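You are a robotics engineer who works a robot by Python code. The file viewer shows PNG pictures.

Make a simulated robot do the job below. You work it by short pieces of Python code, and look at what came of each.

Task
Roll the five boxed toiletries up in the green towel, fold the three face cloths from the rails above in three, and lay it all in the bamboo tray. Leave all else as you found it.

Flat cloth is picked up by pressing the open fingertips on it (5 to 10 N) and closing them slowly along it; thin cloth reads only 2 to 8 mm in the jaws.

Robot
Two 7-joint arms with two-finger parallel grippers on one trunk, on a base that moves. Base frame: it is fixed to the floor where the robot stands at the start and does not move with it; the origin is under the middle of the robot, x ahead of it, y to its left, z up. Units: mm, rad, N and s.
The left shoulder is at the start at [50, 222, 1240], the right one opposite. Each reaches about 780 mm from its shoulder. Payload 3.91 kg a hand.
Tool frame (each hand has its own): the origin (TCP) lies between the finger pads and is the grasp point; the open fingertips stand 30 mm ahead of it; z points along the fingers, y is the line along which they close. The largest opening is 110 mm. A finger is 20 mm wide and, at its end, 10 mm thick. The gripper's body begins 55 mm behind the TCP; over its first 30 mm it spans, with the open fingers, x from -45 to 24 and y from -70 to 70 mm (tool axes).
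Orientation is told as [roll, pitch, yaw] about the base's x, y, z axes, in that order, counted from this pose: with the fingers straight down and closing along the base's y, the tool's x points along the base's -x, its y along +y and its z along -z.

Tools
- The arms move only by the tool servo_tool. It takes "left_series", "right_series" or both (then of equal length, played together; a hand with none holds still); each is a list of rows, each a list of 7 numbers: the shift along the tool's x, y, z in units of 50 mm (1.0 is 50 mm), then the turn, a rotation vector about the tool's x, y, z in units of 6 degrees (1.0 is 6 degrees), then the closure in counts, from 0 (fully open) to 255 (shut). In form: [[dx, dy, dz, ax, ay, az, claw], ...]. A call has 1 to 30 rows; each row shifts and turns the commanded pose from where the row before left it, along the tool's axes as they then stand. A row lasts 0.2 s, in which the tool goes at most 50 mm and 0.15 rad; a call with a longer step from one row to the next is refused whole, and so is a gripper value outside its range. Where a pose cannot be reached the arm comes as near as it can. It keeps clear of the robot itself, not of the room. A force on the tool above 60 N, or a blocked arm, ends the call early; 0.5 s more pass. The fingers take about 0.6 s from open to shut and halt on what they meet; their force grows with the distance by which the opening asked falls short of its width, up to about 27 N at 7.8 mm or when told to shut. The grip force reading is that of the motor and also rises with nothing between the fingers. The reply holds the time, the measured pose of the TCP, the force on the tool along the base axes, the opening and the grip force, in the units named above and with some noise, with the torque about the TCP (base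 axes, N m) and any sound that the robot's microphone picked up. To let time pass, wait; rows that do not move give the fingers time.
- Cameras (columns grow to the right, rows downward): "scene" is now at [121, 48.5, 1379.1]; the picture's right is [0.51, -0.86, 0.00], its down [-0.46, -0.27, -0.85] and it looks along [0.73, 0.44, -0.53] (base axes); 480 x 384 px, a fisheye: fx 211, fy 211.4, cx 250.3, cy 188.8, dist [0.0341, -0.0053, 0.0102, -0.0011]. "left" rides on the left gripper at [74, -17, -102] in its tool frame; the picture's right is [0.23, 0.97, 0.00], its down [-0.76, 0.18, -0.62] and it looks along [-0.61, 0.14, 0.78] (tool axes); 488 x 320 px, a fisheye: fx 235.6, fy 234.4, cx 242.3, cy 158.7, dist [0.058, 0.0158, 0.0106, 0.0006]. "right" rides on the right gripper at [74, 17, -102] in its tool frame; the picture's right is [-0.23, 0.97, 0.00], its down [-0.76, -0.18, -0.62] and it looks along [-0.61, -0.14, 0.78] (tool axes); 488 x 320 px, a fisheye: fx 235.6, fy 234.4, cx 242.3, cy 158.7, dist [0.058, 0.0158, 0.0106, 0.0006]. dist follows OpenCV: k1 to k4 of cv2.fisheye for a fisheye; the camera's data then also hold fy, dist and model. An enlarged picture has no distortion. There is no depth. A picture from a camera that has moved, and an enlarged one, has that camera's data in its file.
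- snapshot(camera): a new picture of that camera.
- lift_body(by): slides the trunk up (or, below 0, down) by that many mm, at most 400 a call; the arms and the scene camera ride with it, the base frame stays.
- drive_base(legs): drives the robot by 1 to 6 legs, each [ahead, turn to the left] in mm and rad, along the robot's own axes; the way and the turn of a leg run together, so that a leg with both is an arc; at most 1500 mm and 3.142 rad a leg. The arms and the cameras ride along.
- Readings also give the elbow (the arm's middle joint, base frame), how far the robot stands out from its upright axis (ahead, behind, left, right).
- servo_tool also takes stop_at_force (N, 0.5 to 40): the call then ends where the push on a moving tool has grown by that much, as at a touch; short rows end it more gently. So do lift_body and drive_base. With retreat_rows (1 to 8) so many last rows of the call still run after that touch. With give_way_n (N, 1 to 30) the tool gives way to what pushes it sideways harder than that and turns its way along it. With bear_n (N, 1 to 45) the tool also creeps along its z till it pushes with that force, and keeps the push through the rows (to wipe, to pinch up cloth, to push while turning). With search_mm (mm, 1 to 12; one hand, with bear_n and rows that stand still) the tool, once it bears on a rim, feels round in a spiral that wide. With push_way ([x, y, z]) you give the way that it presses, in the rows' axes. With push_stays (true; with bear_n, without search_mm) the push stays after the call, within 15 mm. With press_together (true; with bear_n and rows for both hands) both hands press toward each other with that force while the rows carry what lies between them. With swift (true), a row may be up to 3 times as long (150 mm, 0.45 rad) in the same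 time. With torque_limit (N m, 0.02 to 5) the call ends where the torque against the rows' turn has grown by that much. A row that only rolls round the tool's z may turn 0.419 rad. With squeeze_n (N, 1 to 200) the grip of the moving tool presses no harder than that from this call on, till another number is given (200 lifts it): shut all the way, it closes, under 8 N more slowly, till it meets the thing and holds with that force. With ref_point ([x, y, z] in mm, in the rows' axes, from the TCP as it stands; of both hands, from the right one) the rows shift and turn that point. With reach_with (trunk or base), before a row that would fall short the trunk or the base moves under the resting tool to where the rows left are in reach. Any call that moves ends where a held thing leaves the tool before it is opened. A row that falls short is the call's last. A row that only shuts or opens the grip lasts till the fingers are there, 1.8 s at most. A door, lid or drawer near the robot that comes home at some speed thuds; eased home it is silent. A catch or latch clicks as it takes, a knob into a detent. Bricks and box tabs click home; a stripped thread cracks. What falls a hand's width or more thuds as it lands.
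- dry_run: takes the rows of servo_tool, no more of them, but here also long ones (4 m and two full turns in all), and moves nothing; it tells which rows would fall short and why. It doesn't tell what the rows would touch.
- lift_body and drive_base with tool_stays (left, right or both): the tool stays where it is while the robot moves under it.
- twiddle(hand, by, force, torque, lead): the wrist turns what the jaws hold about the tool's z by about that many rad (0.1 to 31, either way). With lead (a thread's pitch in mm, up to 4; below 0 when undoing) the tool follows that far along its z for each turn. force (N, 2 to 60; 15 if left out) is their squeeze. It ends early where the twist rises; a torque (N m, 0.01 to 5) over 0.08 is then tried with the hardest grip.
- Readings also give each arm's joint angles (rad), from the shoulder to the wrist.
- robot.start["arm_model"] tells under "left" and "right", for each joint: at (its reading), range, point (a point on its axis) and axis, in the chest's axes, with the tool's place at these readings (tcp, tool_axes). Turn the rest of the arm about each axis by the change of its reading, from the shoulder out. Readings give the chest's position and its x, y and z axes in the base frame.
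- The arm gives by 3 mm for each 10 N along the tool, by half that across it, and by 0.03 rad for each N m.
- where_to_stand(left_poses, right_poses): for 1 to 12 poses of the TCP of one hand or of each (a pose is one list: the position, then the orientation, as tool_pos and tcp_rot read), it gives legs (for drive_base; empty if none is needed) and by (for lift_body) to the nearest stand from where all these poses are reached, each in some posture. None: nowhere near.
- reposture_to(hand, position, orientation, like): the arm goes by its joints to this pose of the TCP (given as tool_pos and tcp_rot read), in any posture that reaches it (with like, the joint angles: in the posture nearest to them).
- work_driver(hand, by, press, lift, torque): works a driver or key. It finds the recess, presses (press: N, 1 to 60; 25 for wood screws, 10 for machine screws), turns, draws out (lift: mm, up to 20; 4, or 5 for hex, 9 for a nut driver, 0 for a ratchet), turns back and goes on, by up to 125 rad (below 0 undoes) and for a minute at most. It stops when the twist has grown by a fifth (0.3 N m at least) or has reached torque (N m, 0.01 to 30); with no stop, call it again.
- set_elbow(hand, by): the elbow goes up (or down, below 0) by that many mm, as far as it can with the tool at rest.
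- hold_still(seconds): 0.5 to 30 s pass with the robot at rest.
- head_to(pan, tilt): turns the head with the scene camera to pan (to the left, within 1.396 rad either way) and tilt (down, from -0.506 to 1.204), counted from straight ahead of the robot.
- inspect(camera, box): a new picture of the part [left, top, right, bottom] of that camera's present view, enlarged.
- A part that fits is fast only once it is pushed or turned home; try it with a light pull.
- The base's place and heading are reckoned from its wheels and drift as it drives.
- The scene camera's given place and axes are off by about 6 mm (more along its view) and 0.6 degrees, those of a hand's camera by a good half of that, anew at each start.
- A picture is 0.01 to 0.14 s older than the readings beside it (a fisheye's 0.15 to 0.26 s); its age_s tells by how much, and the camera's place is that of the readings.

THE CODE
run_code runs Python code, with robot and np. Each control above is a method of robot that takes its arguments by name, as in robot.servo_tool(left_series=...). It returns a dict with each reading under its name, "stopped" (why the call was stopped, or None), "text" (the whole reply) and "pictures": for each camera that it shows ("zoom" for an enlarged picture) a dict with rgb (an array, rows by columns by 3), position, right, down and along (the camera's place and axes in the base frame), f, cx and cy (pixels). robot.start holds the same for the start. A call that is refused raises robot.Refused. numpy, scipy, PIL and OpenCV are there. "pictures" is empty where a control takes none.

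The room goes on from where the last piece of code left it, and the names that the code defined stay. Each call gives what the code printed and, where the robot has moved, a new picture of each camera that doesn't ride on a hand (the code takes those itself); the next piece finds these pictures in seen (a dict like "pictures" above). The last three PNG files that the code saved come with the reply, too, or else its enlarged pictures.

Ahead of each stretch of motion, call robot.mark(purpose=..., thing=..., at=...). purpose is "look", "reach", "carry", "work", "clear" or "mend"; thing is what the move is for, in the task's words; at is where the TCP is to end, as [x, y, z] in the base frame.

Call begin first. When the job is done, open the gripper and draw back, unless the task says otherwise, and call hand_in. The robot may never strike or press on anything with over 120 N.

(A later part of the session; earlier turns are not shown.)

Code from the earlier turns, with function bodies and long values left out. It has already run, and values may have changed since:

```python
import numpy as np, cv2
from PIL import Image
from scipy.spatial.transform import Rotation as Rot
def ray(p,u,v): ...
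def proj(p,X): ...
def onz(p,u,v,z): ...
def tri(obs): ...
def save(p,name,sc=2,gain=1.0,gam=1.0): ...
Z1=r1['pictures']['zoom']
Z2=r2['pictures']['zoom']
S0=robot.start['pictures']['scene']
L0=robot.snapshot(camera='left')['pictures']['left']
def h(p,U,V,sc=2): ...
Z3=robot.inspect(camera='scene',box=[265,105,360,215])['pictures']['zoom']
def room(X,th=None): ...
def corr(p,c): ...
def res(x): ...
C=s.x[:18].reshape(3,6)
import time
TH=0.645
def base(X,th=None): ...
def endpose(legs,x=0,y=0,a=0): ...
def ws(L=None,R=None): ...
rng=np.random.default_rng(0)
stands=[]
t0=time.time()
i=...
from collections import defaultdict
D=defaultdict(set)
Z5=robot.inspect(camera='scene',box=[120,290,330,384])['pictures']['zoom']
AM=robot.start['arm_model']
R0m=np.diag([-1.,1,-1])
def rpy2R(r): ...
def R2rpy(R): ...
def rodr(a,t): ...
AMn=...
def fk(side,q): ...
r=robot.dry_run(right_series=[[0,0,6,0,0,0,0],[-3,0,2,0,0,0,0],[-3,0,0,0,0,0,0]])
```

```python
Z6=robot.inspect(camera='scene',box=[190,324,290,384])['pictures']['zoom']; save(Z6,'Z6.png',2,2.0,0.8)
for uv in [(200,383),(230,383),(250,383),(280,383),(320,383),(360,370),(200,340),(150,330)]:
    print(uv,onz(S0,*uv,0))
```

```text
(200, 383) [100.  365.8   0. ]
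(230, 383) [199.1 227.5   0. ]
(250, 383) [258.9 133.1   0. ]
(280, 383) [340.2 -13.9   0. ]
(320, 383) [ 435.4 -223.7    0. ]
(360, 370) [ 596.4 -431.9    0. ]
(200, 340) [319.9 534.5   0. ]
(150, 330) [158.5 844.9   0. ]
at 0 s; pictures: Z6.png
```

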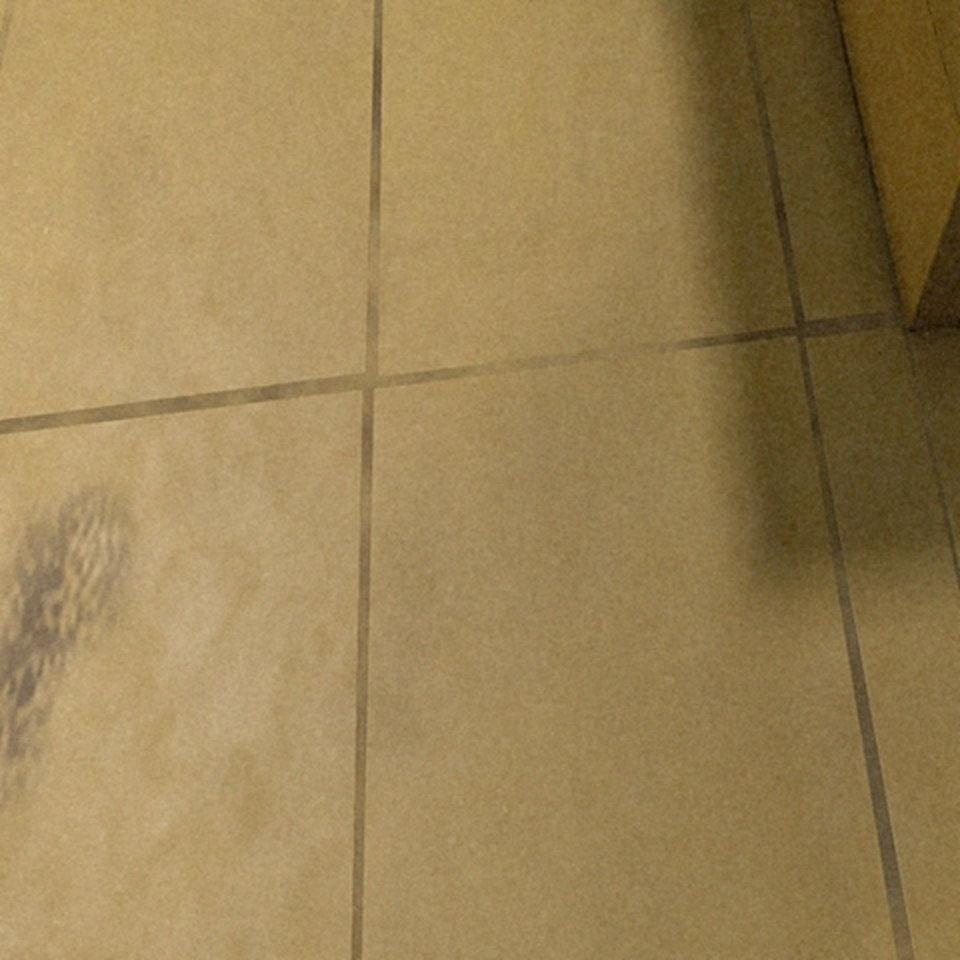

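```python
st=robot.start
def toolray(p,u,v,pos,rot):
    o,d=ray(p,u,v); R=rpy2R(rot); return R.T@(o-pos),R.T@d
for n,(U,V) in {'barL':(165,363),'barR':(797,443),'carL':(135,338),'carL2':(193,346),'barL2':(105,472),'barR2':(845,540),'tipL':(318,198),'tipL2':(290,194),'tipR':(660,267),'tipR2':(640,312),'tipR3':(680,272)}.items():
    o,d=toolray(*h(L0,U,V),np.array(st['left_tool_pos']),st['left_tcp_rot'])
    zz=30 if 'tip' in n else -55
    print(n,o+d*(zz-o[2])/d[2], o+d*(24-o[0])/d[0])
def onplane(p,u,v,n,c):
    o,d=ray(p,u,v); return o+d*(c-n@o)/(n@d)
vn=base([0,1,0]); un=base([1,0,0])
Z2c=corr(Z2,C[0]); Z3c=corr(Z3,C[0]); Z1c=corr(Z1,C[0])
print('low rail')
for n,(U,V) in {'end':(545,624),'cream near top':(520,548),'cream far top':(297,309),'pink near top':(280,289),'pink far top':(162,167),'far end':(146,173)}.items(): print(n,room(onplane(*h(Z3c,U,V),vn,-264.5)))
for n,(U,V) in {'cream FN':(392,885),'cream FF':(247,612),'pink FN':(208,566),'pink FF':(128,398)}.items(): print(n,room(onplane(*h(Z3c,U,V),vn,-245)))
print('upper')
for n,(U,V) in {'end':(549,220),'near top':(493,188),'far top':(305,205),'far end':(212,230)}.items(): print(n,room(onplane(*h(Z2c,U,V),vn,-264.5)))
for n,(U,V) in {'FN':(390,512),'FF':(276,421)}.items(): print(n,room(onplane(*h(Z2c,U,V),vn,-245)))
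print('BN',room(onplane(*h(Z2c,453,492),vn,-275)))
print('plates',room(onplane(*h(Z2c,675,222),vn,-320)),room(onplane(*h(Z3c,718,605),vn,-320)))
```

```text
barL [ 17.9 -56.5 -55. ] [ 24.  -52.4 -60. ]
barR [ 22.   56.6 -55. ] [ 24.   53.7 -56.8]
carL [ 22.2 -61.  -55. ] [ 24.  -59.5 -56.6]
carL2 [ 23.3 -50.4 -55. ] [ 24.  -49.9 -55.6]
barL2 [-27.2 -85.6 -55. ] [ 24.  -51.4 -78.4]
barR2 [-21.8 118.7 -55. ] [ 24.   53.8 -77.1]
tipL [  7.2 -55.1  30. ] [ 24.  -45.8  -2.9]
tipL2 [  6.9 -64.4  30. ] [ 24.  -52.6  -3.2]
tipR [ 7.9 59.1 30. ] [24.  40.5 -1.8]
tipR2 [-11.9  60.4  30. ] [ 24.   27.9 -24.6]
tipR3 [ 7.9 67.2 30. ] [24.  46.7 -1.8]
low rail
end [ 555.1 -264.5 1145.5]
cream near top [ 581.3 -264.5 1158.9]
cream far top [ 834.4 -264.5 1158.4]
pink near top [ 862.9 -264.5 1159.1]
pink far top [1122.7 -264.5 1156.3]
far end [1165.3 -264.5 1143.3]
cream FN [ 583.3 -245.  1024.7]
cream FF [ 791.3 -245.  1028.2]
pink FN [ 864.6 -245.  1016.6]
pink FF [1081.  -245.  1027.4]
upper
end [ 556.8 -264.5 1386.6]
near top [ 610.7 -264.5 1399.1]
far top [ 883.7 -264.5 1399.3]
far end [1167.9 -264.5 1386.3]
FN [ 611.4 -245.  1260.4]
FF [ 828.6 -245.  1270.7]
BN [ 608.3 -275.  1270.7]
plates [ 560.1 -320.  1386.5] [ 556.1 -320.  1149.4]
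at 0 s; pictures: none, as the robot has not moved
```

```python
def Rzy(z,y):
    z=np.array(z,float); z/=np.linalg.norm(z); y=np.array(y,float); y-=z*(y@z); y/=np.linalg.norm(y)
    return np.stack([np.cross(y,z),y,z],1)
def Rz(a): return rodr(np.array([0,0,1.]),a)
def jac(side,q):
    p,R,P,A=fk(side,q); return p,R,P,np.vstack([np.cross(A,p-P).T/300,A.T])
def ik(side,p,R,q0,it=60):
    q=np.array(q0,float); lo,hi=AMn[side]['rng'].T
    for i in range(it):
        pp,RR,P,J=jac(side,q); e=np.r_[(p-pp)/300,Rot.from_matrix(R@RR.T).as_rotvec()]
        n=np.linalg.norm(e)
        if n<1e-4: break
        if n>0.3: e*=0.3/n
        W=np.ones(7)
        for k in range(3):
            dq=W*(J.T@np.linalg.solve((J*W)@J.T+1e-4*np.eye(6),e))
            bad=((q+dq<lo+.02)&(dq<0))|((q+dq>hi-.02)&(dq>0))
            if not (bad&(W>0)).any(): break
            W[bad]=0
        q=np.clip(q+dq,lo+.02,hi-.02)
    return q,n
def tochest(p,R,stance):  # stance: u,v,heading,chest z (room frame)
    M=Rz(-stance[2]); return M@(np.array(p,float)-[stance[0],stance[1],stance[3]]),M@R
def fromchest(p,stance): return (Rz(stance[2])@np.array(p).T).T+[stance[0],stance[1],stance[3]]
def sols(side,p,R,stance,n=40):
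    pc,Rc=tochest(p,R,stance); lo,hi=AMn[side]['rng'].T; out=[]
    rg=np.random.default_rng(1)
    for i in range(n):
        q,e=ik(side,pc,Rc,rg.uniform(lo,hi))
        if e<1e-3: out.append((q,fromchest(fk(side,q)[2][3],stance)))
    return out
def show(side,p,R,stance,name=''):
    o=sols(side,p,R,stance); print('==',name,side,len(o))
    for br in(-1,1):
        oo=sorted([x for x in o if np.sign(x[0][5])==br],key=lambda x:x[1][2])
        for x in ([oo[0],oo[len(oo)//2],oo[-1]] if oo else []): print('   ',np.round(x[0],2).tolist(),np.round(x[1]))
d2r=np.pi/180
def fw(t): return [np.sin(t*d2r),0,-np.cos(t*d2r)]
STN=(400,80,-0.14,1240)
show('right',[630,-258,867],Rzy(fw(40),[0,1,0]),STN,'comb pick')
show('right',[785,-35,867],Rzy([0,np.sin(.7),-np.cos(.7)],[-1,0,0]),STN,'comb place')
show('right',[920,-110,865],Rzy(fw(0),[-1,0,0]),STN,'towel far, camera out(-v)?')
show('right',[920,-110,865],Rzy(fw(0),[1,0,0]),STN,'towel far')
show('left',[920,40,865],Rzy(fw(0),[-1,0,0]),STN,'towel far')
show('left',[920,40,865],Rzy(fw(0),[1,0,0]),STN,'towel far')
print(Rzy(fw(0),[1,0,0]))
```

```text
== comb pick right 26
    [-0.57, -0.2, 0.53, 2.33, 0.57, -1.19, -0.71] [283. -79. 983.]
    [0.41, 1.5, -1.56, 2.33, -0.38, -0.77, 1.72] [ 394. -442. 1203.]
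    [1.34, 1.46, -2.52, 2.33, -0.43, -0.81, 1.84] [ 417. -444. 1214.]
    [-0.59, -0.16, 0.5, 2.33, -2.57, 1.17, 2.47] [276. -88. 985.]
    [-0.37, 1.47, -0.74, 2.33, 2.8, 0.74, -1.52] [ 376. -439. 1195.]
    [0.65, 1.5, -1.8, 2.33, 2.75, 0.78, -1.4] [ 398. -443. 1205.]
== comb place right 12
    [0.24, 0.1, -0.23, 1.63, 0.86, -1.7, -1.32] [ 503. -185.  956.]
    [1.06, 0.7, -1.64, 1.63, 1.79, -0.75, -1.07] [ 601. -351. 1121.]
    [1.54, 0.52, -2.36, 1.63, 2.65, -0.38, -1.58] [ 662. -317. 1219.]
    [0.24, 0.11, -0.24, 1.63, -2.27, 1.7, 1.83] [ 503. -187.  957.]
    [0.37, 0.39, -0.58, 1.63, -1.98, 1.43, 2.0] [ 519. -266.  985.]
    [1.53, 0.53, -2.34, 1.63, -0.54, 0.38, 1.59] [ 661. -319. 1216.]
== towel far, camera out(-v)? right 15
    [0.72, -0.17, -0.12, 0.98, -0.05, -1.71, -1.52] [ 633. -125. 1033.]
    [1.27, 0.28, -1.71, 0.98, 1.45, -1.24, -0.97] [ 685. -247. 1152.]
    [1.49, 0.19, -2.2, 0.98, 1.9, -1.0, -1.0] [ 704. -228. 1205.]
    [0.78, 0.01, -0.47, 0.98, -2.81, 1.69, 1.81] [ 639. -172. 1040.]
    [0.88, 0.15, -0.82, 0.98, -2.46, 1.6, 1.97] [ 650. -211. 1062.]
    [1.61, 0.07, -2.54, 0.98, -0.86, 0.85, 2.04] [ 712. -198. 1235.]
== towel far right 18
    [0.74, -0.36, 0.27, 0.98, -0.45, -1.67, 1.42] [ 633.  -76. 1046.]
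    [1.13, 0.27, -1.39, 0.98, 1.18, -1.38, 2.13] [ 672. -245. 1117.]
    [1.39, 0.25, -1.95, 0.98, 1.66, -1.12, 2.18] [ 695. -241. 1179.]
    [0.79, 0.04, -0.53, 0.98, -2.74, 1.68, -1.3] [ 640. -180. 1043.]
    [1.04, 0.25, -1.21, 0.98, -2.11, 1.45, -1.05] [ 665. -238. 1099.]
    [1.49, 0.19, -2.2, 0.98, -1.25, 1.0, -0.99] [ 703. -228. 1205.]
== towel far left 14
    [0.9, 0.0, -0.91, 0.94, 0.66, -1.59, 2.4] [ 716.  245. 1064.]
    [1.11, 0.1, -1.38, 0.94, 1.12, -1.41, 2.55] [ 748.  265. 1110.]
    [1.24, 0.1, -1.66, 0.94, 1.37, -1.28, 2.6] [ 761.  265. 1142.]
    [0.82, -0.08, -0.69, 0.94, -2.7, 1.65, -0.84] [ 700.  227. 1049.]
    [1.05, 0.08, -1.26, 0.94, -2.14, 1.46, -0.62] [ 740.  262. 1097.]
    [1.39, 0.07, -1.98, 0.94, -1.47, 1.12, -0.54] [ 770.  254. 1178.]
== towel far left 12
    [0.82, -0.07, -0.7, 0.94, 0.45, -1.65, -0.83] [ 701.  227. 1050.]
    [1.25, 0.1, -1.68, 0.94, 1.39, -1.27, -0.54] [ 761.  264. 1144.]
    [1.53, -0.03, -2.33, 0.94, 2.04, -0.95, -0.6] [ 771.  229. 1215.]
    [0.8, -0.1, -0.62, 0.94, -2.78, 1.67, 2.27] [ 694.  220. 1045.]
    [0.9, 0.0, -0.9, 0.94, -2.48, 1.6, 2.4] [ 716.  244. 1064.]
    [0.9, 0.0, -0.9, 0.94, -2.48, 1.6, 2.4] [ 716.  244. 1064.]
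[[-0.  1.  0.]
 [ 1.  0.  0.]
 [ 0.  0. -1.]]
at 0 s; pictures: none, as the robot has not moved
```

```python
qR0=np.array(st['right_joint angles']); qL0=np.array(st['left_joint angles'])
def pathdev(side,q0,q1,show=False):
    p0=fk(side,q0)[0]; p1=fk(side,q1)[0]; d=(p1-p0)/np.linalg.norm(p1-p0); m=0; zmin=1e9
    for t in np.linspace(0,1,11):
        p,R,P,A=fk(side,q0+(q1-q0)*t); s_=np.clip((p-p0)@d,0,np.linalg.norm(p1-p0)); dev=np.linalg.norm(p-p0-s_*d); m=max(m,dev); zmin=min(zmin,p[2])
        if show: print(round(t,1),np.round(p),np.round(P[3]),np.round(P[5]),round(dev))
    return round(m),round(min(p0[2],p1[2])-zmin)
for x,y,z in[(380,-180,-220),(430,-150,-200),(400,-200,-150),(450,-200,-250)]:
  for g in ([0,0.1,-0.1,1.7,0,-1.2,0],[0.2,0.5,-0.7,1.7,0.4,-1.2,0.5]):
    q1,e=ik('right',np.array([x,y,z]),Rzy(fw(40),[0,1,0]),g); print((x,y,z),np.round(q1,2).tolist(),e<1e-3,pathdev('right',qR0,q1))
q1,e=ik('right',np.array([430,-150,-200]),Rzy(fw(40),[0,1,0]),[0,0.1,-0.1,1.7,0,-1.2,0]); pathdev('right',qR0,q1,True)
for x,y,z in[(350,180,-200),(400,200,-200)]:
  for g in ([0,0.1,-0.1,1.7,0,-1.5,-1.5],[0.2,0.5,0.7,1.7,-0.4,-1.2,-1.5],[0.2,0.5,0.7,1.7,-2.4,1.2,1.5]):
    q1,e=ik('left',np.array([x,y,z]),Rzy([0,-0.42,-0.9],[1,0,0]),g); print((x,y,z),np.round(q1,2).tolist(),e<1e-3,pathdev('left',qL0,q1))
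```

```text
(380, -180, -220) [1.04, 0.93, -1.34, 2.36, 0.56, -1.52, 1.37] False (197, 0)
(380, -180, -220) [1.12, 0.92, -1.42, 2.32, 0.59, -1.49, 1.4] False (197, 0)
(430, -150, -200) [0.23, -0.09, -0.25, 2.31, -0.2, -1.87, 0.12] True (289, 0)
(430, -150, -200) [0.48, 0.45, -0.59, 2.31, 0.24, -1.86, 0.77] True (228, 0)
(400, -200, -150) [0.24, 0.04, -0.11, 2.48, -0.02, -1.95, 0.11] False (265, 0)
(400, -200, -150) [0.52, 0.62, -0.42, 2.48, 0.51, -1.97, 0.8] True (196, 0)
(450, -200, -250) [0.14, 0.02, -0.1, 2.21, -0.03, -1.65, 0.09] True (257, 0)
(450, -200, -250) [0.33, 0.61, -0.5, 2.21, 0.3, -1.57, 0.72] True (207, 0)
0.0 [341.  15. 198.] [ 164. -182.  273.] [341.  15. 388.] 0
0.1 [356. 108. 111.] [ 227. -180.  237.] [383.  56. 291.] 120
0.2 [327. 194.  62.] [ 278. -178.  187.] [389.  88. 207.] 219
0.3 [288. 256.  66.] [ 316. -177.  127.] [372. 105. 146.] 279
0.4 [275. 282. 109.] [ 339. -177.   59.] [349. 107. 110.] 289
0.5 [306. 267. 159.] [ 345. -178.  -12.] [332.  92.  91.] 258
0.6 [376. 214. 179.] [ 333. -179.  -83.] [327.  61.  78.] 203
0.7 [457. 132. 143.] [ 305. -181. -149.] [330.  17.  60.] 171
0.8 [511.  33.  49.] [ 261. -183. -207.] [335. -36.  30.] 158
0.9 [505. -65. -78.] [ 204. -186. -253.] [330. -94. -10.] 108
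1.0 [ 430. -150. -200.] [ 137. -189. -284.] [ 308. -150.  -54.] 0
(350, 180, -200) [1.25, 1.18, -1.31, 2.19, 1.7, -1.25, -0.62] True (269, 0)
(350, 180, -200) [0.54, 0.85, -0.42, 2.19, 1.45, -1.74, -0.61] True (293, 0)
(350, 180, -200) [0.45, 0.67, -0.25, 2.19, -1.79, 1.94, 2.49] True (196, 0)
(400, 200, -200) [0.74, 0.92, -0.61, 1.98, 1.52, -1.64, -0.74] True (322, 0)
(400, 200, -200) [-1.06, 2.12, 0.84, 1.98, 2.08, -0.91, -0.92] True (263, 0)
(400, 200, -200) [0.56, 0.66, -0.29, 1.98, -1.81, 1.94, 2.35] True (205, 0)
at 0 s; pictures: none, as the robot has not moved
```

```python
def wl(t): return [0,-np.sin(t*d2r),-np.cos(t*d2r)]
show('left',[560,40,865],Rzy(fw(0),[1,0,0]),(330,80,-0.14,1240),'towel near')
show('right',[560,-110,865],Rzy(fw(0),[-1,0,0]),(330,80,-0.14,1240),'towel near')
show('left',[1100,15,930],Rzy(fw(45),[1,0,0]),(405,80,-0.14,1100),'tray')
show('right',[1100,-135,930],Rzy(fw(45),[-1,0,0]),(405,80,-0.14,1100),'tray')
for nm,uc,zz,hd in(('cream',708,1145,-0.9),('pink',992,1145,-0.8),('grey',745,1386,-0.9)):
    show('left',[uc+75,-255,zz+5],Rzy(wl(60),[0,0,1]),(405,80,hd,1240),nm)
    show('right',[uc-75,-255,zz+5],Rzy(wl(60),[0,0,-1]),(405,80,hd,1240),nm)
```

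```text
== towel near left 14
    [0.42, 0.2, -1.25, 2.01, 0.49, -1.92, -0.03] [541. 316. 973.]
    [0.96, 0.25, -1.73, 2.01, 0.9, -1.56, 0.39] [ 654.  313. 1069.]
    [1.86, -0.34, -2.49, 2.01, 1.36, -0.54, 0.9] [ 661.  145. 1304.]
    [0.29, 0.15, -1.14, 2.01, -2.78, 1.98, 2.97] [507. 307. 958.]
    [1.04, 0.23, -1.81, 2.01, -2.19, 1.5, -2.7] [ 667.  306. 1088.]
    [1.8, -0.27, -2.45, 2.01, -1.81, 0.63, -2.28] [ 675.  163. 1290.]
== towel near right 13
    [0.17, 0.68, -0.83, 2.27, 0.59, -1.8, -0.66] [ 377. -328. 1004.]
    [1.08, 0.85, -1.84, 2.27, 0.89, -1.33, -0.16] [ 501. -381. 1135.]
    [1.51, 0.67, -2.32, 2.27, 0.96, -1.04, 0.08] [ 563. -352. 1212.]
    [0.07, 0.59, -0.71, 2.27, -2.63, 1.87, 2.38] [ 359. -305.  987.]
    [0.93, 0.87, -1.68, 2.27, -2.28, 1.41, 2.92] [ 483. -382. 1115.]
    [1.64, 0.55, -2.48, 2.27, -2.17, 0.9, -2.95] [ 586. -327. 1243.]
== tray left 15
    [1.08, -0.37, -0.1, 0.79, -0.45, -1.21, -1.07] [721. 148. 988.]
    [1.48, 0.0, -1.51, 0.79, 0.78, -1.11, -0.47] [ 776.  233. 1073.]
    [1.84, -0.17, -2.53, 0.79, 1.72, -0.72, -0.31] [ 759.  191. 1162.]
    [1.09, -0.34, -0.18, 0.79, 2.75, 1.22, 2.1] [725. 154. 988.]
    [1.27, -0.07, -0.97, 0.79, -2.82, 1.23, 2.46] [ 763.  217. 1023.]
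    [1.29, -0.05, -1.03, 0.79, -2.77, 1.22, 2.49] [ 766.  220. 1028.]
== tray right 16
    [1.07, -0.05, -0.26, 0.91, 0.13, -1.18, -1.45] [ 693. -163.  973.]
    [1.56, 0.28, -1.7, 0.91, 1.16, -0.8, -0.87] [ 703. -251. 1094.]
    [1.87, 0.09, -2.54, 0.91, 1.92, -0.42, -0.85] [ 707. -204. 1173.]
    [1.08, -0.33, 0.33, 0.91, 2.81, 1.15, 1.38] [692. -93. 982.]
    [1.12, 0.06, -0.53, 0.91, -2.81, 1.15, 1.83] [ 695. -194.  985.]
    [1.3, 0.24, -1.08, 0.91, -2.4, 1.02, 2.08] [ 699. -239. 1029.]
== cream left 25
    [0.55, -0.37, 0.1, 2.12, 0.26, -1.81, -2.12] [ 629.  -14. 1013.]
    [-1.03, 2.31, 0.96, 2.12, 0.69, -0.47, -0.28] [ 891.  160. 1339.]
    [2.38, 0.62, -2.53, 2.12, 0.2, -0.33, 0.42] [ 853.  138. 1408.]
    [0.55, -0.06, -0.08, 2.12, -2.66, 1.69, 1.32] [702.  33. 997.]
    [-0.83, 2.45, 0.69, 2.12, -2.76, 0.36, -2.96] [ 866.  145. 1389.]
    [-0.8, 2.48, 0.65, 2.12, -2.84, 0.34, -2.85] [ 860.  142. 1398.]
== cream right 8
    [2.06, -0.07, -1.92, 1.91, 1.34, -1.94, 0.93] [ 457. -280. 1373.]
    [2.08, -0.08, -1.94, 1.91, 1.36, -1.92, 0.94] [ 457. -276. 1379.]
    [2.28, -0.17, -2.07, 1.91, 1.52, -1.69, 0.97] [ 455. -232. 1423.]
    [2.03, -0.06, -1.89, 1.91, -1.84, 1.98, -2.22] [ 457. -285. 1365.]
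    [2.16, -0.11, -1.99, 1.91, -1.72, 1.83, -2.18] [ 456. -260. 1397.]
    [2.55, -0.34, -2.24, 1.91, -1.41, 1.37, -2.19] [ 453. -154. 1462.]
== pink left 20
    [1.19, 0.08, 0.45, 0.85, 0.52, -1.47, -2.6] [ 818.   18. 1148.]
    [1.51, 0.66, -1.41, 0.85, 2.18, -0.81, -2.44] [ 891.  138. 1229.]
    [1.93, 0.01, 2.52, 0.85, -1.39, -1.14, 2.97] [ 808.    5. 1329.]
    [1.15, 0.26, 0.03, 0.85, -2.23, 1.35, 0.69] [ 842.   58. 1140.]
    [1.21, 0.48, -0.53, 0.85, -1.73, 1.12, 0.79] [ 871.  104. 1161.]
    [1.93, 0.01, 2.54, 0.85, 1.74, 1.13, -0.17] [ 808.    6. 1330.]
== pink right 0
== grey left 20
    [1.38, 0.09, -0.09, 1.68, 0.76, -1.96, -1.55] [ 813.  -36. 1202.]
    [2.17, 0.81, -1.54, 1.68, 1.74, -0.97, -1.23] [ 881.  164. 1364.]
    [-0.41, 2.49, 0.8, 1.68, 2.38, -0.56, -1.54] [ 811.  197. 1460.]
    [1.38, 0.14, -0.14, 1.68, -2.33, 1.92, 1.63] [ 822.  -27. 1204.]
    [-0.48, 2.45, 0.91, 1.68, -0.9, 0.62, 1.69] [ 825.  195. 1446.]
    [2.82, 0.56, -2.5, 1.68, -0.5, 0.49, 1.41] [ 787.  196. 1480.]
== grey right 7
    [2.49, -0.08, -1.74, 1.38, 1.52, -1.97, 0.26] [ 409. -212. 1473.]
    [2.59, -0.1, -1.85, 1.38, 1.64, -1.87, 0.26] [ 400. -192. 1487.]
    [2.78, -0.18, -2.07, 1.38, 1.88, -1.67, 0.22] [ 387. -142. 1507.]
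    [2.51, -0.08, -1.75, 1.38, -1.6, 1.96, -2.88] [ 407. -209. 1475.]
    [2.54, -0.09, -1.79, 1.38, -1.56, 1.92, -2.88] [ 404. -203. 1480.]
    [2.88, -0.25, -2.2, 1.38, -1.11, 1.55, -2.97] [ 383. -109. 1512.]
at 0 s; pictures: none, as the robot has not moved
```

```python
S={}
def upd(r,pr=True):
    for k,v in r.items():
        if k not in('pictures','text'): S[k]=v
    if pr:
        o=[f"t={S['time']} stopped={r.get('stopped')} base={S.get('robot x, y, heading')} chest z={S['chest position'][2]}"]
        for s_ in('left','right'):
            R=Rz(-TH)@rpy2R(S[s_+'_tcp_rot'])
            o.append(f"{s_}: p={rm(S[s_+'_tool_pos'])} z={np.round(R[:,2],2).tolist()} y={np.round(R[:,1],2).tolist()} F={room(S[s_+'_wrist_force'])} open={S[s_+'_opening']} gf={S[s_+'_gripper_force']} elbow={np.round(rm(S[s_+'_elbow']))}\n     q={np.round(S[s_+'_joint angles'],2).tolist()}")
        print('\n'.join(o))
        known=('time','left_','right_','trunk travel','robot x','stands out','chest ','head pan')
        ex=[l for l in r['text'].split('\n') if not l.startswith(known)]
        if ex: print('  |',' | '.join(ex))
    return r
OFF=np.zeros(3)
def rm(X): return room(X)+OFF
def bs(X): return base(np.array(X,float)-OFF)
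upd(robot.start,False)
def rob2base(p,R):
    x,y,a=S['robot x, y, heading']; M=Rz(a); return M@np.array(p,float)+[x,y,0],M@R
robot.mark(purpose='reach',thing='toothbrush box',at=base([630,-212,870]).tolist())
r=upd(robot.drive_base(legs=[[0,0.961]]))
RL=Rz(0.14)@Rzy(wl(28),[1,0,0])
qL,e=ik('left',np.array([388,190,-240]),RL,[0.5,0.5,-0.6,1.9,1.2,-1.6,-0.6]); print(qL.round(2).tolist(),e)
p_,R_=rob2base([388,190,1000],RL)
try:
    r=upd(robot.reposture_to(hand='left',position=p_.tolist(),orientation=R2rpy(R_).tolist(),like=qL.tolist()))
except robot.Refused as ex: print('refused',ex)
```

```text
t=3.1 stopped=None base=[-2.1, 2.5, 0.966] chest z=1240.5
left: p=[ 161.2  301.4 1438. ] z=[-0.0, 0.0, -1.0] y=[-0.32, 0.95, 0.0] F=[-0.2  0.7 -0.1] open=109.9 gf=0.1 elbow=[ -81.  376. 1492.]
     q=[0.08, 2.53, 0.72, 1.6, -0.42, 2.0, -2.48]
right: p=[ 317.9  124.3 1438.8] z=[0.0, 0.0, -1.0] y=[-0.32, 0.95, 0.0] F=[-0.4 -0.9  0.1] open=109.9 gf=0.1 elbow=[ 215. -119. 1513.]
     q=[2.78, -0.08, -2.17, 0.94, -0.27, 1.92, -2.28]
[0.44, 0.79, -0.38, 2.05, 1.33, -1.64, -0.68] 5.9669038602758266e-05
refused it found no way there; nothing moved
at 3 s; pictures: scene
```

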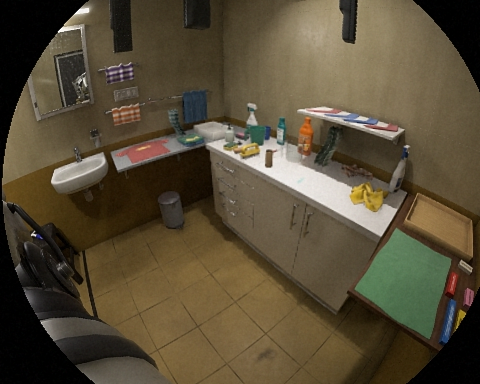

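```python
qL0=np.array(S['left_joint angles']); qR0=np.array(S['right_joint angles'])
pathdev('left',qL0,qL,True)
def clearpath(side,q0,q1,other):
    m=1e9
    for t in np.linspace(0,1,21):
        p,R,P,A=fk(side,q0+(q1-q0)*t)
        for a in (p,P[5],(p+P[5])/2):
            for b in other: m=min(m,np.linalg.norm(a-b))
    return round(m)
pR,_,PR,_=fk('right',qR0); other=[pR,PR[5],(pR+PR[5])/2,np.array([60,0,150]),np.array([60,0,0])]
out=[]
rg=np.random.default_rng(2)
for i in range(400):
    p=np.array([rg.uniform(350,560),rg.uniform(80,280),rg.uniform(-270,-150)])
    tl=rg.uniform(20,50); ft=rg.uniform(0,0.7)
    R=Rz(0.14)@Rzy(np.array(wl(tl))+[ft,0,0],[1,0,0])
    q,e=ik('left',p,R,[rg.uniform(0,1),rg.uniform(.3,1.5),rg.uniform(-1.2,.5),1.9,1.2,-1.2,-0.6],30)
    if e<1e-3 and q[5]<0: out.append((pathdev('left',qL0,q)[0],clearpath('left',qL0,q,other),p.round().tolist(),round(tl),round(ft,2),q.round(2).tolist()))
for o in sorted(out)[:12]: print(o)
```

```text
0.0 [250. 233. 197.] [ 44. 382. 252.] [251. 232. 387.] 0
0.1 [286. 215. 197.] [ 41. 424. 219.] [262. 306. 362.] 39
0.2 [325. 213. 225.] [ 40. 460. 180.] [274. 368. 322.] 83
0.3 [370. 246. 258.] [ 43. 488. 134.] [288. 417. 270.] 135
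0.4 [420. 309. 267.] [ 50. 508.  86.] [303. 448. 211.] 199
0.5 [474. 380. 227.] [ 61. 518.  35.] [320. 461. 148.] 268
0.6 [519. 426. 135.] [ 76. 519. -16.] [338. 454.  87.] 314
0.7 [543. 420.  11.] [ 94. 510. -66.] [354. 430.  31.] 307
0.8 [ 529.  361. -110.] [ 114.  491. -111.] [367. 391. -16.] 238
0.9 [ 474.  272. -199.] [ 135.  464. -152.] [375. 339. -51.] 124
1.0 [ 388.  190. -240.] [ 157.  429. -186.] [376. 278. -72.] 0
(114, 204, [370.0, 241.0, -222.0], 41, 0.67, [-0.21, 1.69, -0.31, 2.4, 0.55, -0.33, 0.26])
(127, 168, [350.0, 231.0, -153.0], 46, 0.56, [0.36, 1.85, -0.66, 2.49, 1.43, -0.28, -0.36])
(128, 223, [364.0, 245.0, -210.0], 48, 0.63, [0.63, 1.69, -1.14, 2.38, 1.01, -0.19, -0.18])
(138, 186, [387.0, 236.0, -200.0], 39, 0.68, [0.08, 1.54, -0.41, 2.4, 0.92, -0.54, -0.11])
(147, 220, [358.0, 168.0, -266.0], 48, 0.68, [-0.12, 1.14, -0.47, 2.4, 0.49, -0.59, -0.04])
(156, 188, [383.0, 257.0, -247.0], 33, 0.66, [-0.17, 1.46, -0.26, 2.33, 0.85, -0.59, -0.24])
(161, 194, [363.0, 216.0, -225.0], 34, 0.54, [0.27, 1.44, -0.62, 2.44, 0.93, -0.73, -0.18])
(164, 206, [378.0, 270.0, -237.0], 22, 0.65, [0.44, 1.52, -0.82, 2.39, 0.81, -0.78, -0.2])
(167, 153, [367.0, 254.0, -225.0], 45, 0.62, [-0.71, 1.27, 0.35, 2.34, 1.26, -0.54, -0.63])
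(167, 192, [381.0, 272.0, -211.0], 22, 0.63, [0.43, 1.55, -0.7, 2.4, 0.97, -0.83, -0.28])
(171, 173, [377.0, 216.0, -177.0], 33, 0.55, [0.32, 1.39, -0.43, 2.45, 1.13, -0.92, -0.26])
(180, 178, [364.0, 246.0, -154.0], 20, 0.55, [0.71, 1.48, -0.68, 2.49, 1.22, -1.13, -0.3])
at 3 s; pictures: none, as the robot has not moved
```

```python
RL=Rz(0.14)@Rzy(np.array(wl(33))+[0.66,0,0],[1,0,0])
qL,e=ik('left',np.array([395,245,-245]),RL,[0.1,1.46,-0.5,2.33,0.85,-0.59,-0.24]); print(qL.round(2).tolist(),e,pathdev('left',qL0,qL))
p_,R_=rob2base([395,245,995],RL)
try:
    r=upd(robot.reposture_to(hand='left',position=p_.tolist(),orientation=R2rpy(R_).tolist(),like=qL.tolist()))
except robot.Refused as ex: print('refused',ex)
pL,_,PL,_=fk('left',np.array(S['left_joint angles'])); other=[pL,PL[5],(pL+PL[5])/2,np.array([60,0,150]),np.array([60,0,0])]
out=[]
for i in range(400):
    p=np.array([rg.uniform(380,560),rg.uniform(-260,-50),rg.uniform(-300,-170)])
    tl=rg.uniform(35,65); ya=rg.uniform(0,0.4)
    R=Rz(ya)@Rzy(fw(tl),[0,1,0])
    q,e=ik('right',p,R,[rg.uniform(-.3,.5),rg.uniform(0,.6),rg.uniform(-.7,0),1.9,rg.uniform(-.5,.5),-1.2,0.3],30)
    if e<1e-3 and q[5]<0:
        ey=min(fk('right',qR0+(q-qR0)*t)[2][3][1] for t in np.linspace(0,1,9))
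        out.append((pathdev('right',qR0,q)[0],clearpath('right',qR0,q,other),round(ey),p.round().tolist(),round(tl),round(ya,2),q.round(2).tolist()))
for o in sorted(out)[:20]: print(o)
```

```text
[0.12, 1.39, -0.51, 2.32, 0.85, -0.67, -0.24] 1.6566083559394887e-05 (164, 0)
t=7.2 stopped=None base=[-2.1, 2.5, 0.968] chest z=1239.9
left: p=[297.  360.6 994.6] z=[0.7, -0.16, -0.7] y=[0.61, 0.64, 0.46] F=[-0.4  2.8  0.1] open=109.9 gf=0.0 elbow=[ -93.  510. 1177.]
     q=[0.12, 1.38, -0.51, 2.3, 0.87, -0.67, -0.27]
right: p=[ 318.   124.3 1438.8] z=[0.0, 0.0, -1.0] y=[-0.32, 0.95, 0.0] F=[-0.8  0.5  0.2] open=109.9 gf=0.0 elbow=[ 215. -119. 1512.]
     q=[2.78, -0.08, -2.17, 0.94, -0.27, 1.92, -2.28]
(154, 285, -434, [393.0, -258.0, -180.0], 64, 0.34, [-0.37, 0.78, 0.24, 2.49, 0.7, -0.89, 0.21])
(156, 285, -430, [435.0, -250.0, -229.0], 63, 0.36, [-0.22, 0.77, -0.0, 2.27, 0.62, -0.76, 0.18])
(162, 276, -427, [397.0, -243.0, -240.0], 59, 0.39, [-0.36, 0.76, 0.07, 2.38, 0.64, -0.84, 0.14])
(166, 282, -419, [448.0, -253.0, -243.0], 60, 0.32, [-0.14, 0.73, -0.05, 2.23, 0.58, -0.86, 0.2])
(167, 286, -424, [519.0, -243.0, -224.0], 65, 0.32, [0.17, 0.76, -0.28, 2.02, 0.56, -0.75, 0.28])
(173, 277, -407, [439.0, -238.0, -210.0], 53, 0.28, [0.02, 0.67, -0.07, 2.33, 0.56, -1.22, 0.28])
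(174, 268, -437, [435.0, -231.0, -281.0], 58, 0.24, [-0.12, 0.83, -0.31, 2.22, 0.22, -0.8, 0.6])
(177, 286, -421, [482.0, -244.0, -230.0], 56, 0.3, [0.11, 0.74, -0.19, 2.14, 0.59, -1.01, 0.27])
(180, 274, -382, [494.0, -256.0, -229.0], 60, 0.14, [0.07, 0.57, -0.13, 2.14, 0.35, -1.03, 0.31])
(181, 279, -373, [503.0, -240.0, -203.0], 57, 0.2, [0.2, 0.54, -0.14, 2.14, 0.45, -1.19, 0.24])
(181, 286, -391, [440.0, -212.0, -177.0], 41, 0.32, [0.36, 0.62, -0.2, 2.31, 0.68, -1.65, 0.32])
(183, 264, -372, [482.0, -224.0, -283.0], 61, 0.28, [-0.03, 0.54, -0.19, 2.06, 0.39, -0.82, 0.18])
(183, 286, -372, [552.0, -220.0, -178.0], 64, 0.38, [0.35, 0.54, -0.19, 1.95, 0.65, -1.02, 0.04])
(184, 261, -382, [391.0, -252.0, -289.0], 50, 0.34, [-0.33, 0.56, 0.07, 2.31, 0.59, -1.02, 0.0])
(184, 266, -396, [418.0, -248.0, -212.0], 51, 0.19, [-0.05, 0.62, -0.02, 2.41, 0.48, -1.32, 0.32])
(184, 286, -462, [419.0, -225.0, -172.0], 35, 0.33, [0.52, 0.97, -0.42, 2.33, 0.93, -1.53, 0.56])
(185, 279, -381, [496.0, -225.0, -248.0], 55, 0.28, [0.13, 0.58, -0.21, 2.08, 0.47, -1.06, 0.2])
(186, 274, -366, [542.0, -164.0, -233.0], 65, 0.34, [0.31, 0.53, -0.44, 1.94, 0.34, -0.85, 0.33])
(186, 286, -447, [410.0, -166.0, -185.0], 35, 0.03, [1.2, 0.92, -1.3, 2.37, 0.79, -1.57, 1.34])
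(187, 254, -400, [380.0, -224.0, -276.0], 50, 0.35, [-0.31, 0.64, -0.05, 2.39, 0.48, -1.04, 0.19])
at 7 s; pictures: scene
```

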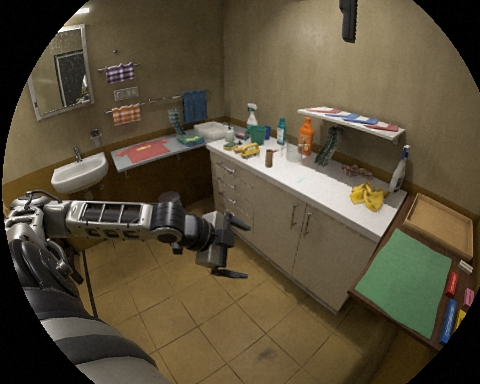

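```python
Zg=robot.inspect(camera='scene',box=[150,185,260,295])['pictures']['zoom']; save(Zg,'Zg.png',2,1.6,0.8)
RR=Rz(0.2)@Rzy(fw(57),[0,1,0])
qR,e=ik('right',np.array([495,-240,-225]),RR,[0.2,0.56,-0.14,2.14,0.45,-1.19,0.24]); print(qR.round(2).tolist(),e,pathdev('right',qR0,qR))
for d_ in(0,150,306):
    stn=(d_*np.cos(.32),d_*np.sin(.32),0.32,1240); print(d_)
    for t in np.linspace(0,1,6):
        p,R,P,A=fk('right',qR0+(qR-qR0)*t); print('  ',np.round(fromchest(P[3],stn)),np.round(fromchest(p,stn)))
```

```text
[0.13, 0.54, -0.14, 2.14, 0.42, -1.13, 0.24] 4.220456312291004e-06 (182, 0)
0
   [ 213. -121. 1513.] [ 319.  122. 1439.]
   [ 338. -116. 1425.] [ 277.  246. 1348.]
   [ 405. -133. 1288.] [ 291.  286. 1388.]
   [ 399. -176. 1143.] [ 443.  239. 1373.]
   [ 326. -244. 1032.] [ 573.  110. 1211.]
   [ 215. -322.  988.] [ 545.  -72. 1015.]
150
   [ 356.  -74. 1513.] [ 461.  169. 1439.]
   [ 480.  -69. 1425.] [ 419.  293. 1348.]
   [ 547.  -85. 1288.] [ 433.  333. 1388.]
   [ 541. -129. 1143.] [ 585.  286. 1373.]
   [ 468. -196. 1032.] [ 715.  157. 1211.]
   [ 357. -275.  988.] [ 688.  -25. 1015.]
306
   [ 504.  -25. 1513.] [ 609.  218. 1439.]
   [ 628.  -20. 1425.] [ 567.  343. 1348.]
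   [ 695.  -36. 1288.] [ 581.  382. 1388.]
   [ 689.  -80. 1143.] [ 733.  336. 1373.]
   [ 616. -147. 1032.] [ 863.  206. 1211.]
   [ 505. -226.  988.] [ 836.   24. 1015.]
at 7 s; pictures: Zg.png
```

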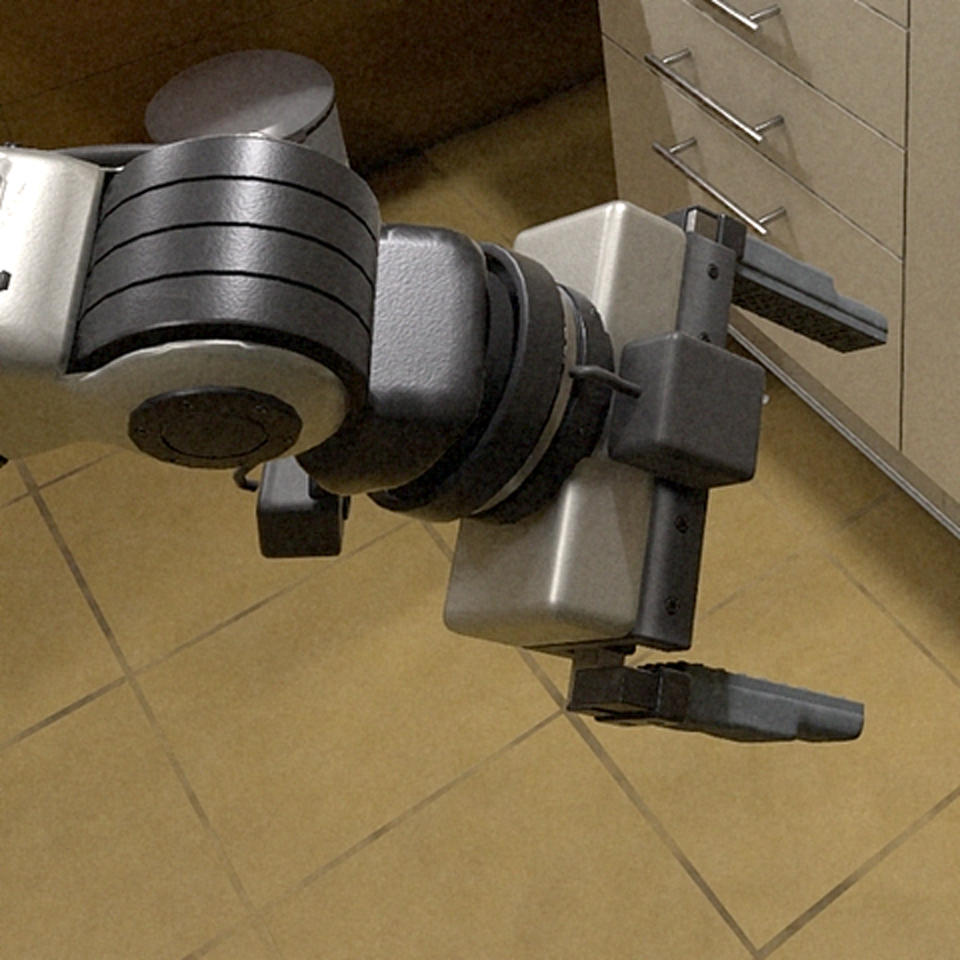

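```python
out=[]
for i in range(700):
    p=np.array([rg.uniform(380,520),rg.uniform(-150,-90),rg.uniform(-290,-190)])
    tl=rg.uniform(45,80); ya=rg.uniform(0.1,0.6)
    R=Rz(ya)@Rzy(fw(tl),[0,1,0])
    q,e=ik('right',p,R,[rg.uniform(-.3,.5),rg.uniform(0,.6),rg.uniform(-.7,0),1.9,rg.uniform(-.5,.5),-1.0,0.3],30)
    if e<1e-3 and q[5]<0:
        P=fk('right',q)[2]
        if P[3][1]>-365: out.append((pathdev('right',qR0,q)[0],round(P[3][1]),p.round().tolist(),round(tl),round(ya,2),q.round(2).tolist(),np.round(fromchest(P[5],(291,95,-.14,1240))).tolist()))
for o in sorted(out)[:15]: print(o)
```

```text
(173, -353, [517.0, -141.0, -262.0], 78, 0.5, [0.1, 0.48, -0.37, 1.88, 0.56, -0.41, -0.06], [610.0, -183.0, 1018.0])
(175, -359, [506.0, -136.0, -247.0], 79, 0.51, [0.09, 0.5, -0.38, 1.95, 0.48, -0.43, 0.04], [598.0, -177.0, 1029.0])
(181, -358, [502.0, -112.0, -191.0], 73, 0.59, [0.23, 0.5, -0.38, 2.08, 0.58, -0.76, 0.04], [608.0, -165.0, 1103.0])
(183, -363, [519.0, -139.0, -241.0], 60, 0.51, [0.3, 0.52, -0.42, 1.97, 0.55, -0.93, 0.1], [632.0, -175.0, 1093.0])
(183, -359, [504.0, -95.0, -247.0], 69, 0.58, [0.25, 0.51, -0.53, 1.97, 0.46, -0.68, 0.14], [617.0, -145.0, 1060.0])
(184, -354, [501.0, -114.0, -287.0], 73, 0.5, [0.12, 0.49, -0.5, 1.9, 0.28, -0.47, 0.22], [601.0, -151.0, 1007.0])
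(189, -359, [516.0, -109.0, -205.0], 55, 0.57, [0.49, 0.51, -0.52, 2.0, 0.61, -1.15, 0.18], [646.0, -149.0, 1145.0])
(189, -357, [508.0, -146.0, -251.0], 79, 0.39, [0.07, 0.5, -0.41, 1.97, 0.14, -0.44, 0.35], [593.0, -168.0, 1025.0])
(190, -362, [438.0, -114.0, -251.0], 70, 0.56, [-0.05, 0.51, -0.37, 2.2, 0.4, -0.7, 0.09], [546.0, -152.0, 1055.0])
(190, -355, [489.0, -133.0, -228.0], 69, 0.48, [0.13, 0.49, -0.35, 2.11, 0.42, -0.81, 0.13], [590.0, -164.0, 1082.0])
(190, -350, [508.0, -147.0, -248.0], 64, 0.44, [0.17, 0.47, -0.35, 2.02, 0.43, -0.85, 0.11], [609.0, -173.0, 1074.0])
(190, -347, [435.0, -121.0, -260.0], 68, 0.6, [-0.1, 0.45, -0.28, 2.18, 0.56, -0.73, -0.14], [546.0, -164.0, 1050.0])
(191, -359, [495.0, -104.0, -194.0], 74, 0.51, [0.22, 0.51, -0.46, 2.12, 0.34, -0.75, 0.26], [597.0, -144.0, 1097.0])
(191, -356, [451.0, -107.0, -199.0], 80, 0.56, [-0.01, 0.49, -0.36, 2.23, 0.39, -0.6, 0.1], [552.0, -150.0, 1074.0])
(191, -356, [479.0, -146.0, -248.0], 75, 0.42, [-0.01, 0.49, -0.33, 2.09, 0.28, -0.58, 0.19], [569.0, -168.0, 1042.0])
at 7 s; pictures: none, as the robot has not moved
```

```python
r=upd(robot.drive_base(legs=[[306,0]]),False)
RR=Rz(0.58)@Rzy(fw(69),[0,1,0])
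qR,e=ik('right',np.array([504,-100,-247]),RR,[0.25,0.51,-0.53,1.97,0.46,-0.68,0.14]); print(qR.round(2).tolist(),e,pathdev('right',qR0,qR), S['robot x, y, heading'],r['stopped'])
p_,R_=rob2base([504,-100,993],RR)
try:
    r=upd(robot.reposture_to(hand='right',position=p_.tolist(),orientation=R2rpy(R_).tolist(),like=qR.tolist()))
except robot.Refused as ex: print('refused',ex)
```

```text
[0.24, 0.52, -0.52, 1.98, 0.47, -0.68, 0.14] 6.380131047811067e-08 (181, 0) [169.2, 246.2, 0.976] None
t=14.7 stopped=None base=[169.5, 246.6, 0.976] chest z=1239.5
left: p=[582.2 456.8 995. ] z=[0.69, -0.16, -0.7] y=[0.62, 0.64, 0.46] F=[ 0.2  2.9 -0.1] open=109.9 gf=0.0 elbow=[ 192.  606. 1176.]
     q=[0.13, 1.38, -0.51, 2.3, 0.87, -0.68, -0.28]
right: p=[793.  164.  992.8] z=[0.57, 0.74, -0.36] y=[-0.79, 0.61, 0.0] F=[ 0.6 -0.3 -1. ] open=109.9 gf=0.0 elbow=[ 526. -207.  991.]
     q=[0.25, 0.54, -0.53, 1.98, 0.47, -0.68, 0.15]
at 15 s; pictures: scene
```

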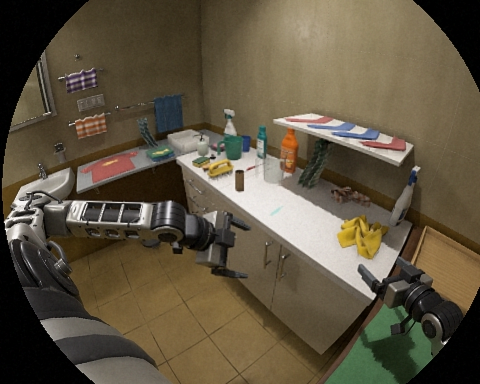

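```python
r=upd(robot.set_elbow(hand='right',by=-35),False); print(rm(S['right_elbow']))
r=upd(robot.drive_base(legs=[[0,-0.47]]),False)
r=upd(robot.head_to(pan=-0.25,tilt=0.75))
SA=r['pictures']['scene']; save(SA,'SA.png',2,1.2,0.8)
LA=robot.snapshot(camera='left')['pictures']['left']; RA=robot.snapshot(camera='right')['pictures']['right']
save(LA,'LA.png',2,1.1,0.9); save(RA,'RA.png',2,1.1,0.9)
```

```text
[ 480.6 -151.3  957. ]
t=19.3 stopped=None base=[172.5, 244.1, 0.492] chest z=1240.2
left: p=[716.4 275.8 995.4] z=[0.54, -0.47, -0.7] y=[0.84, 0.28, 0.46] F=[ 0.7  0.9 -0.8] open=109.9 gf=0.1 elbow=[ 441.  590. 1177.]
     q=[0.13, 1.38, -0.51, 2.3, 0.87, -0.68, -0.28]
right: p=[765.2 -81.1 992.9] z=[0.85, 0.38, -0.36] y=[-0.41, 0.91, 0.0] F=[ 0.6 -1.4 -2.7] open=109.9 gf=0.1 elbow=[ 341. -213.  956.]
     q=[0.12, 0.27, -0.29, 1.98, 0.55, -0.82, -0.22]
Traceback (most recent call last):
  File "code22", line 5, in <module>
    SA=r['pictures']['scene']; save(SA,'SA.png',2,1.2,0.8)
       ~~~~~~~~~~~~~^^^^^^^^^
KeyError: 'scene'
at 19 s; pictures: scene
```

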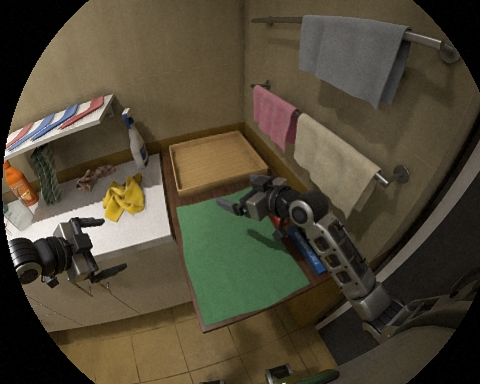

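```python
def snap(c): return robot.snapshot(camera=c)['pictures'][c]
def zoom(c,box): return robot.inspect(camera=c,box=box)['pictures']['zoom']
SA=snap('scene'); LA=snap('left'); RA=snap('right')
A1=zoom('scene',[160,150,345,335]); A2=zoom('scene',[240,0,470,230])
save(A1,'A1.png',2,1.5,0.8); save(A2,'A2.png',2,1.5,0.8)
im=np.vstack([cv2.resize(x['rgb'],None,fx=2,fy=2,interpolation=cv2.INTER_CUBIC) for x in(LA,RA)]); Image.fromarray(im).save('hands.png')
```

```text
at 19 s; pictures: A1.png, A2.png, hands.png
```

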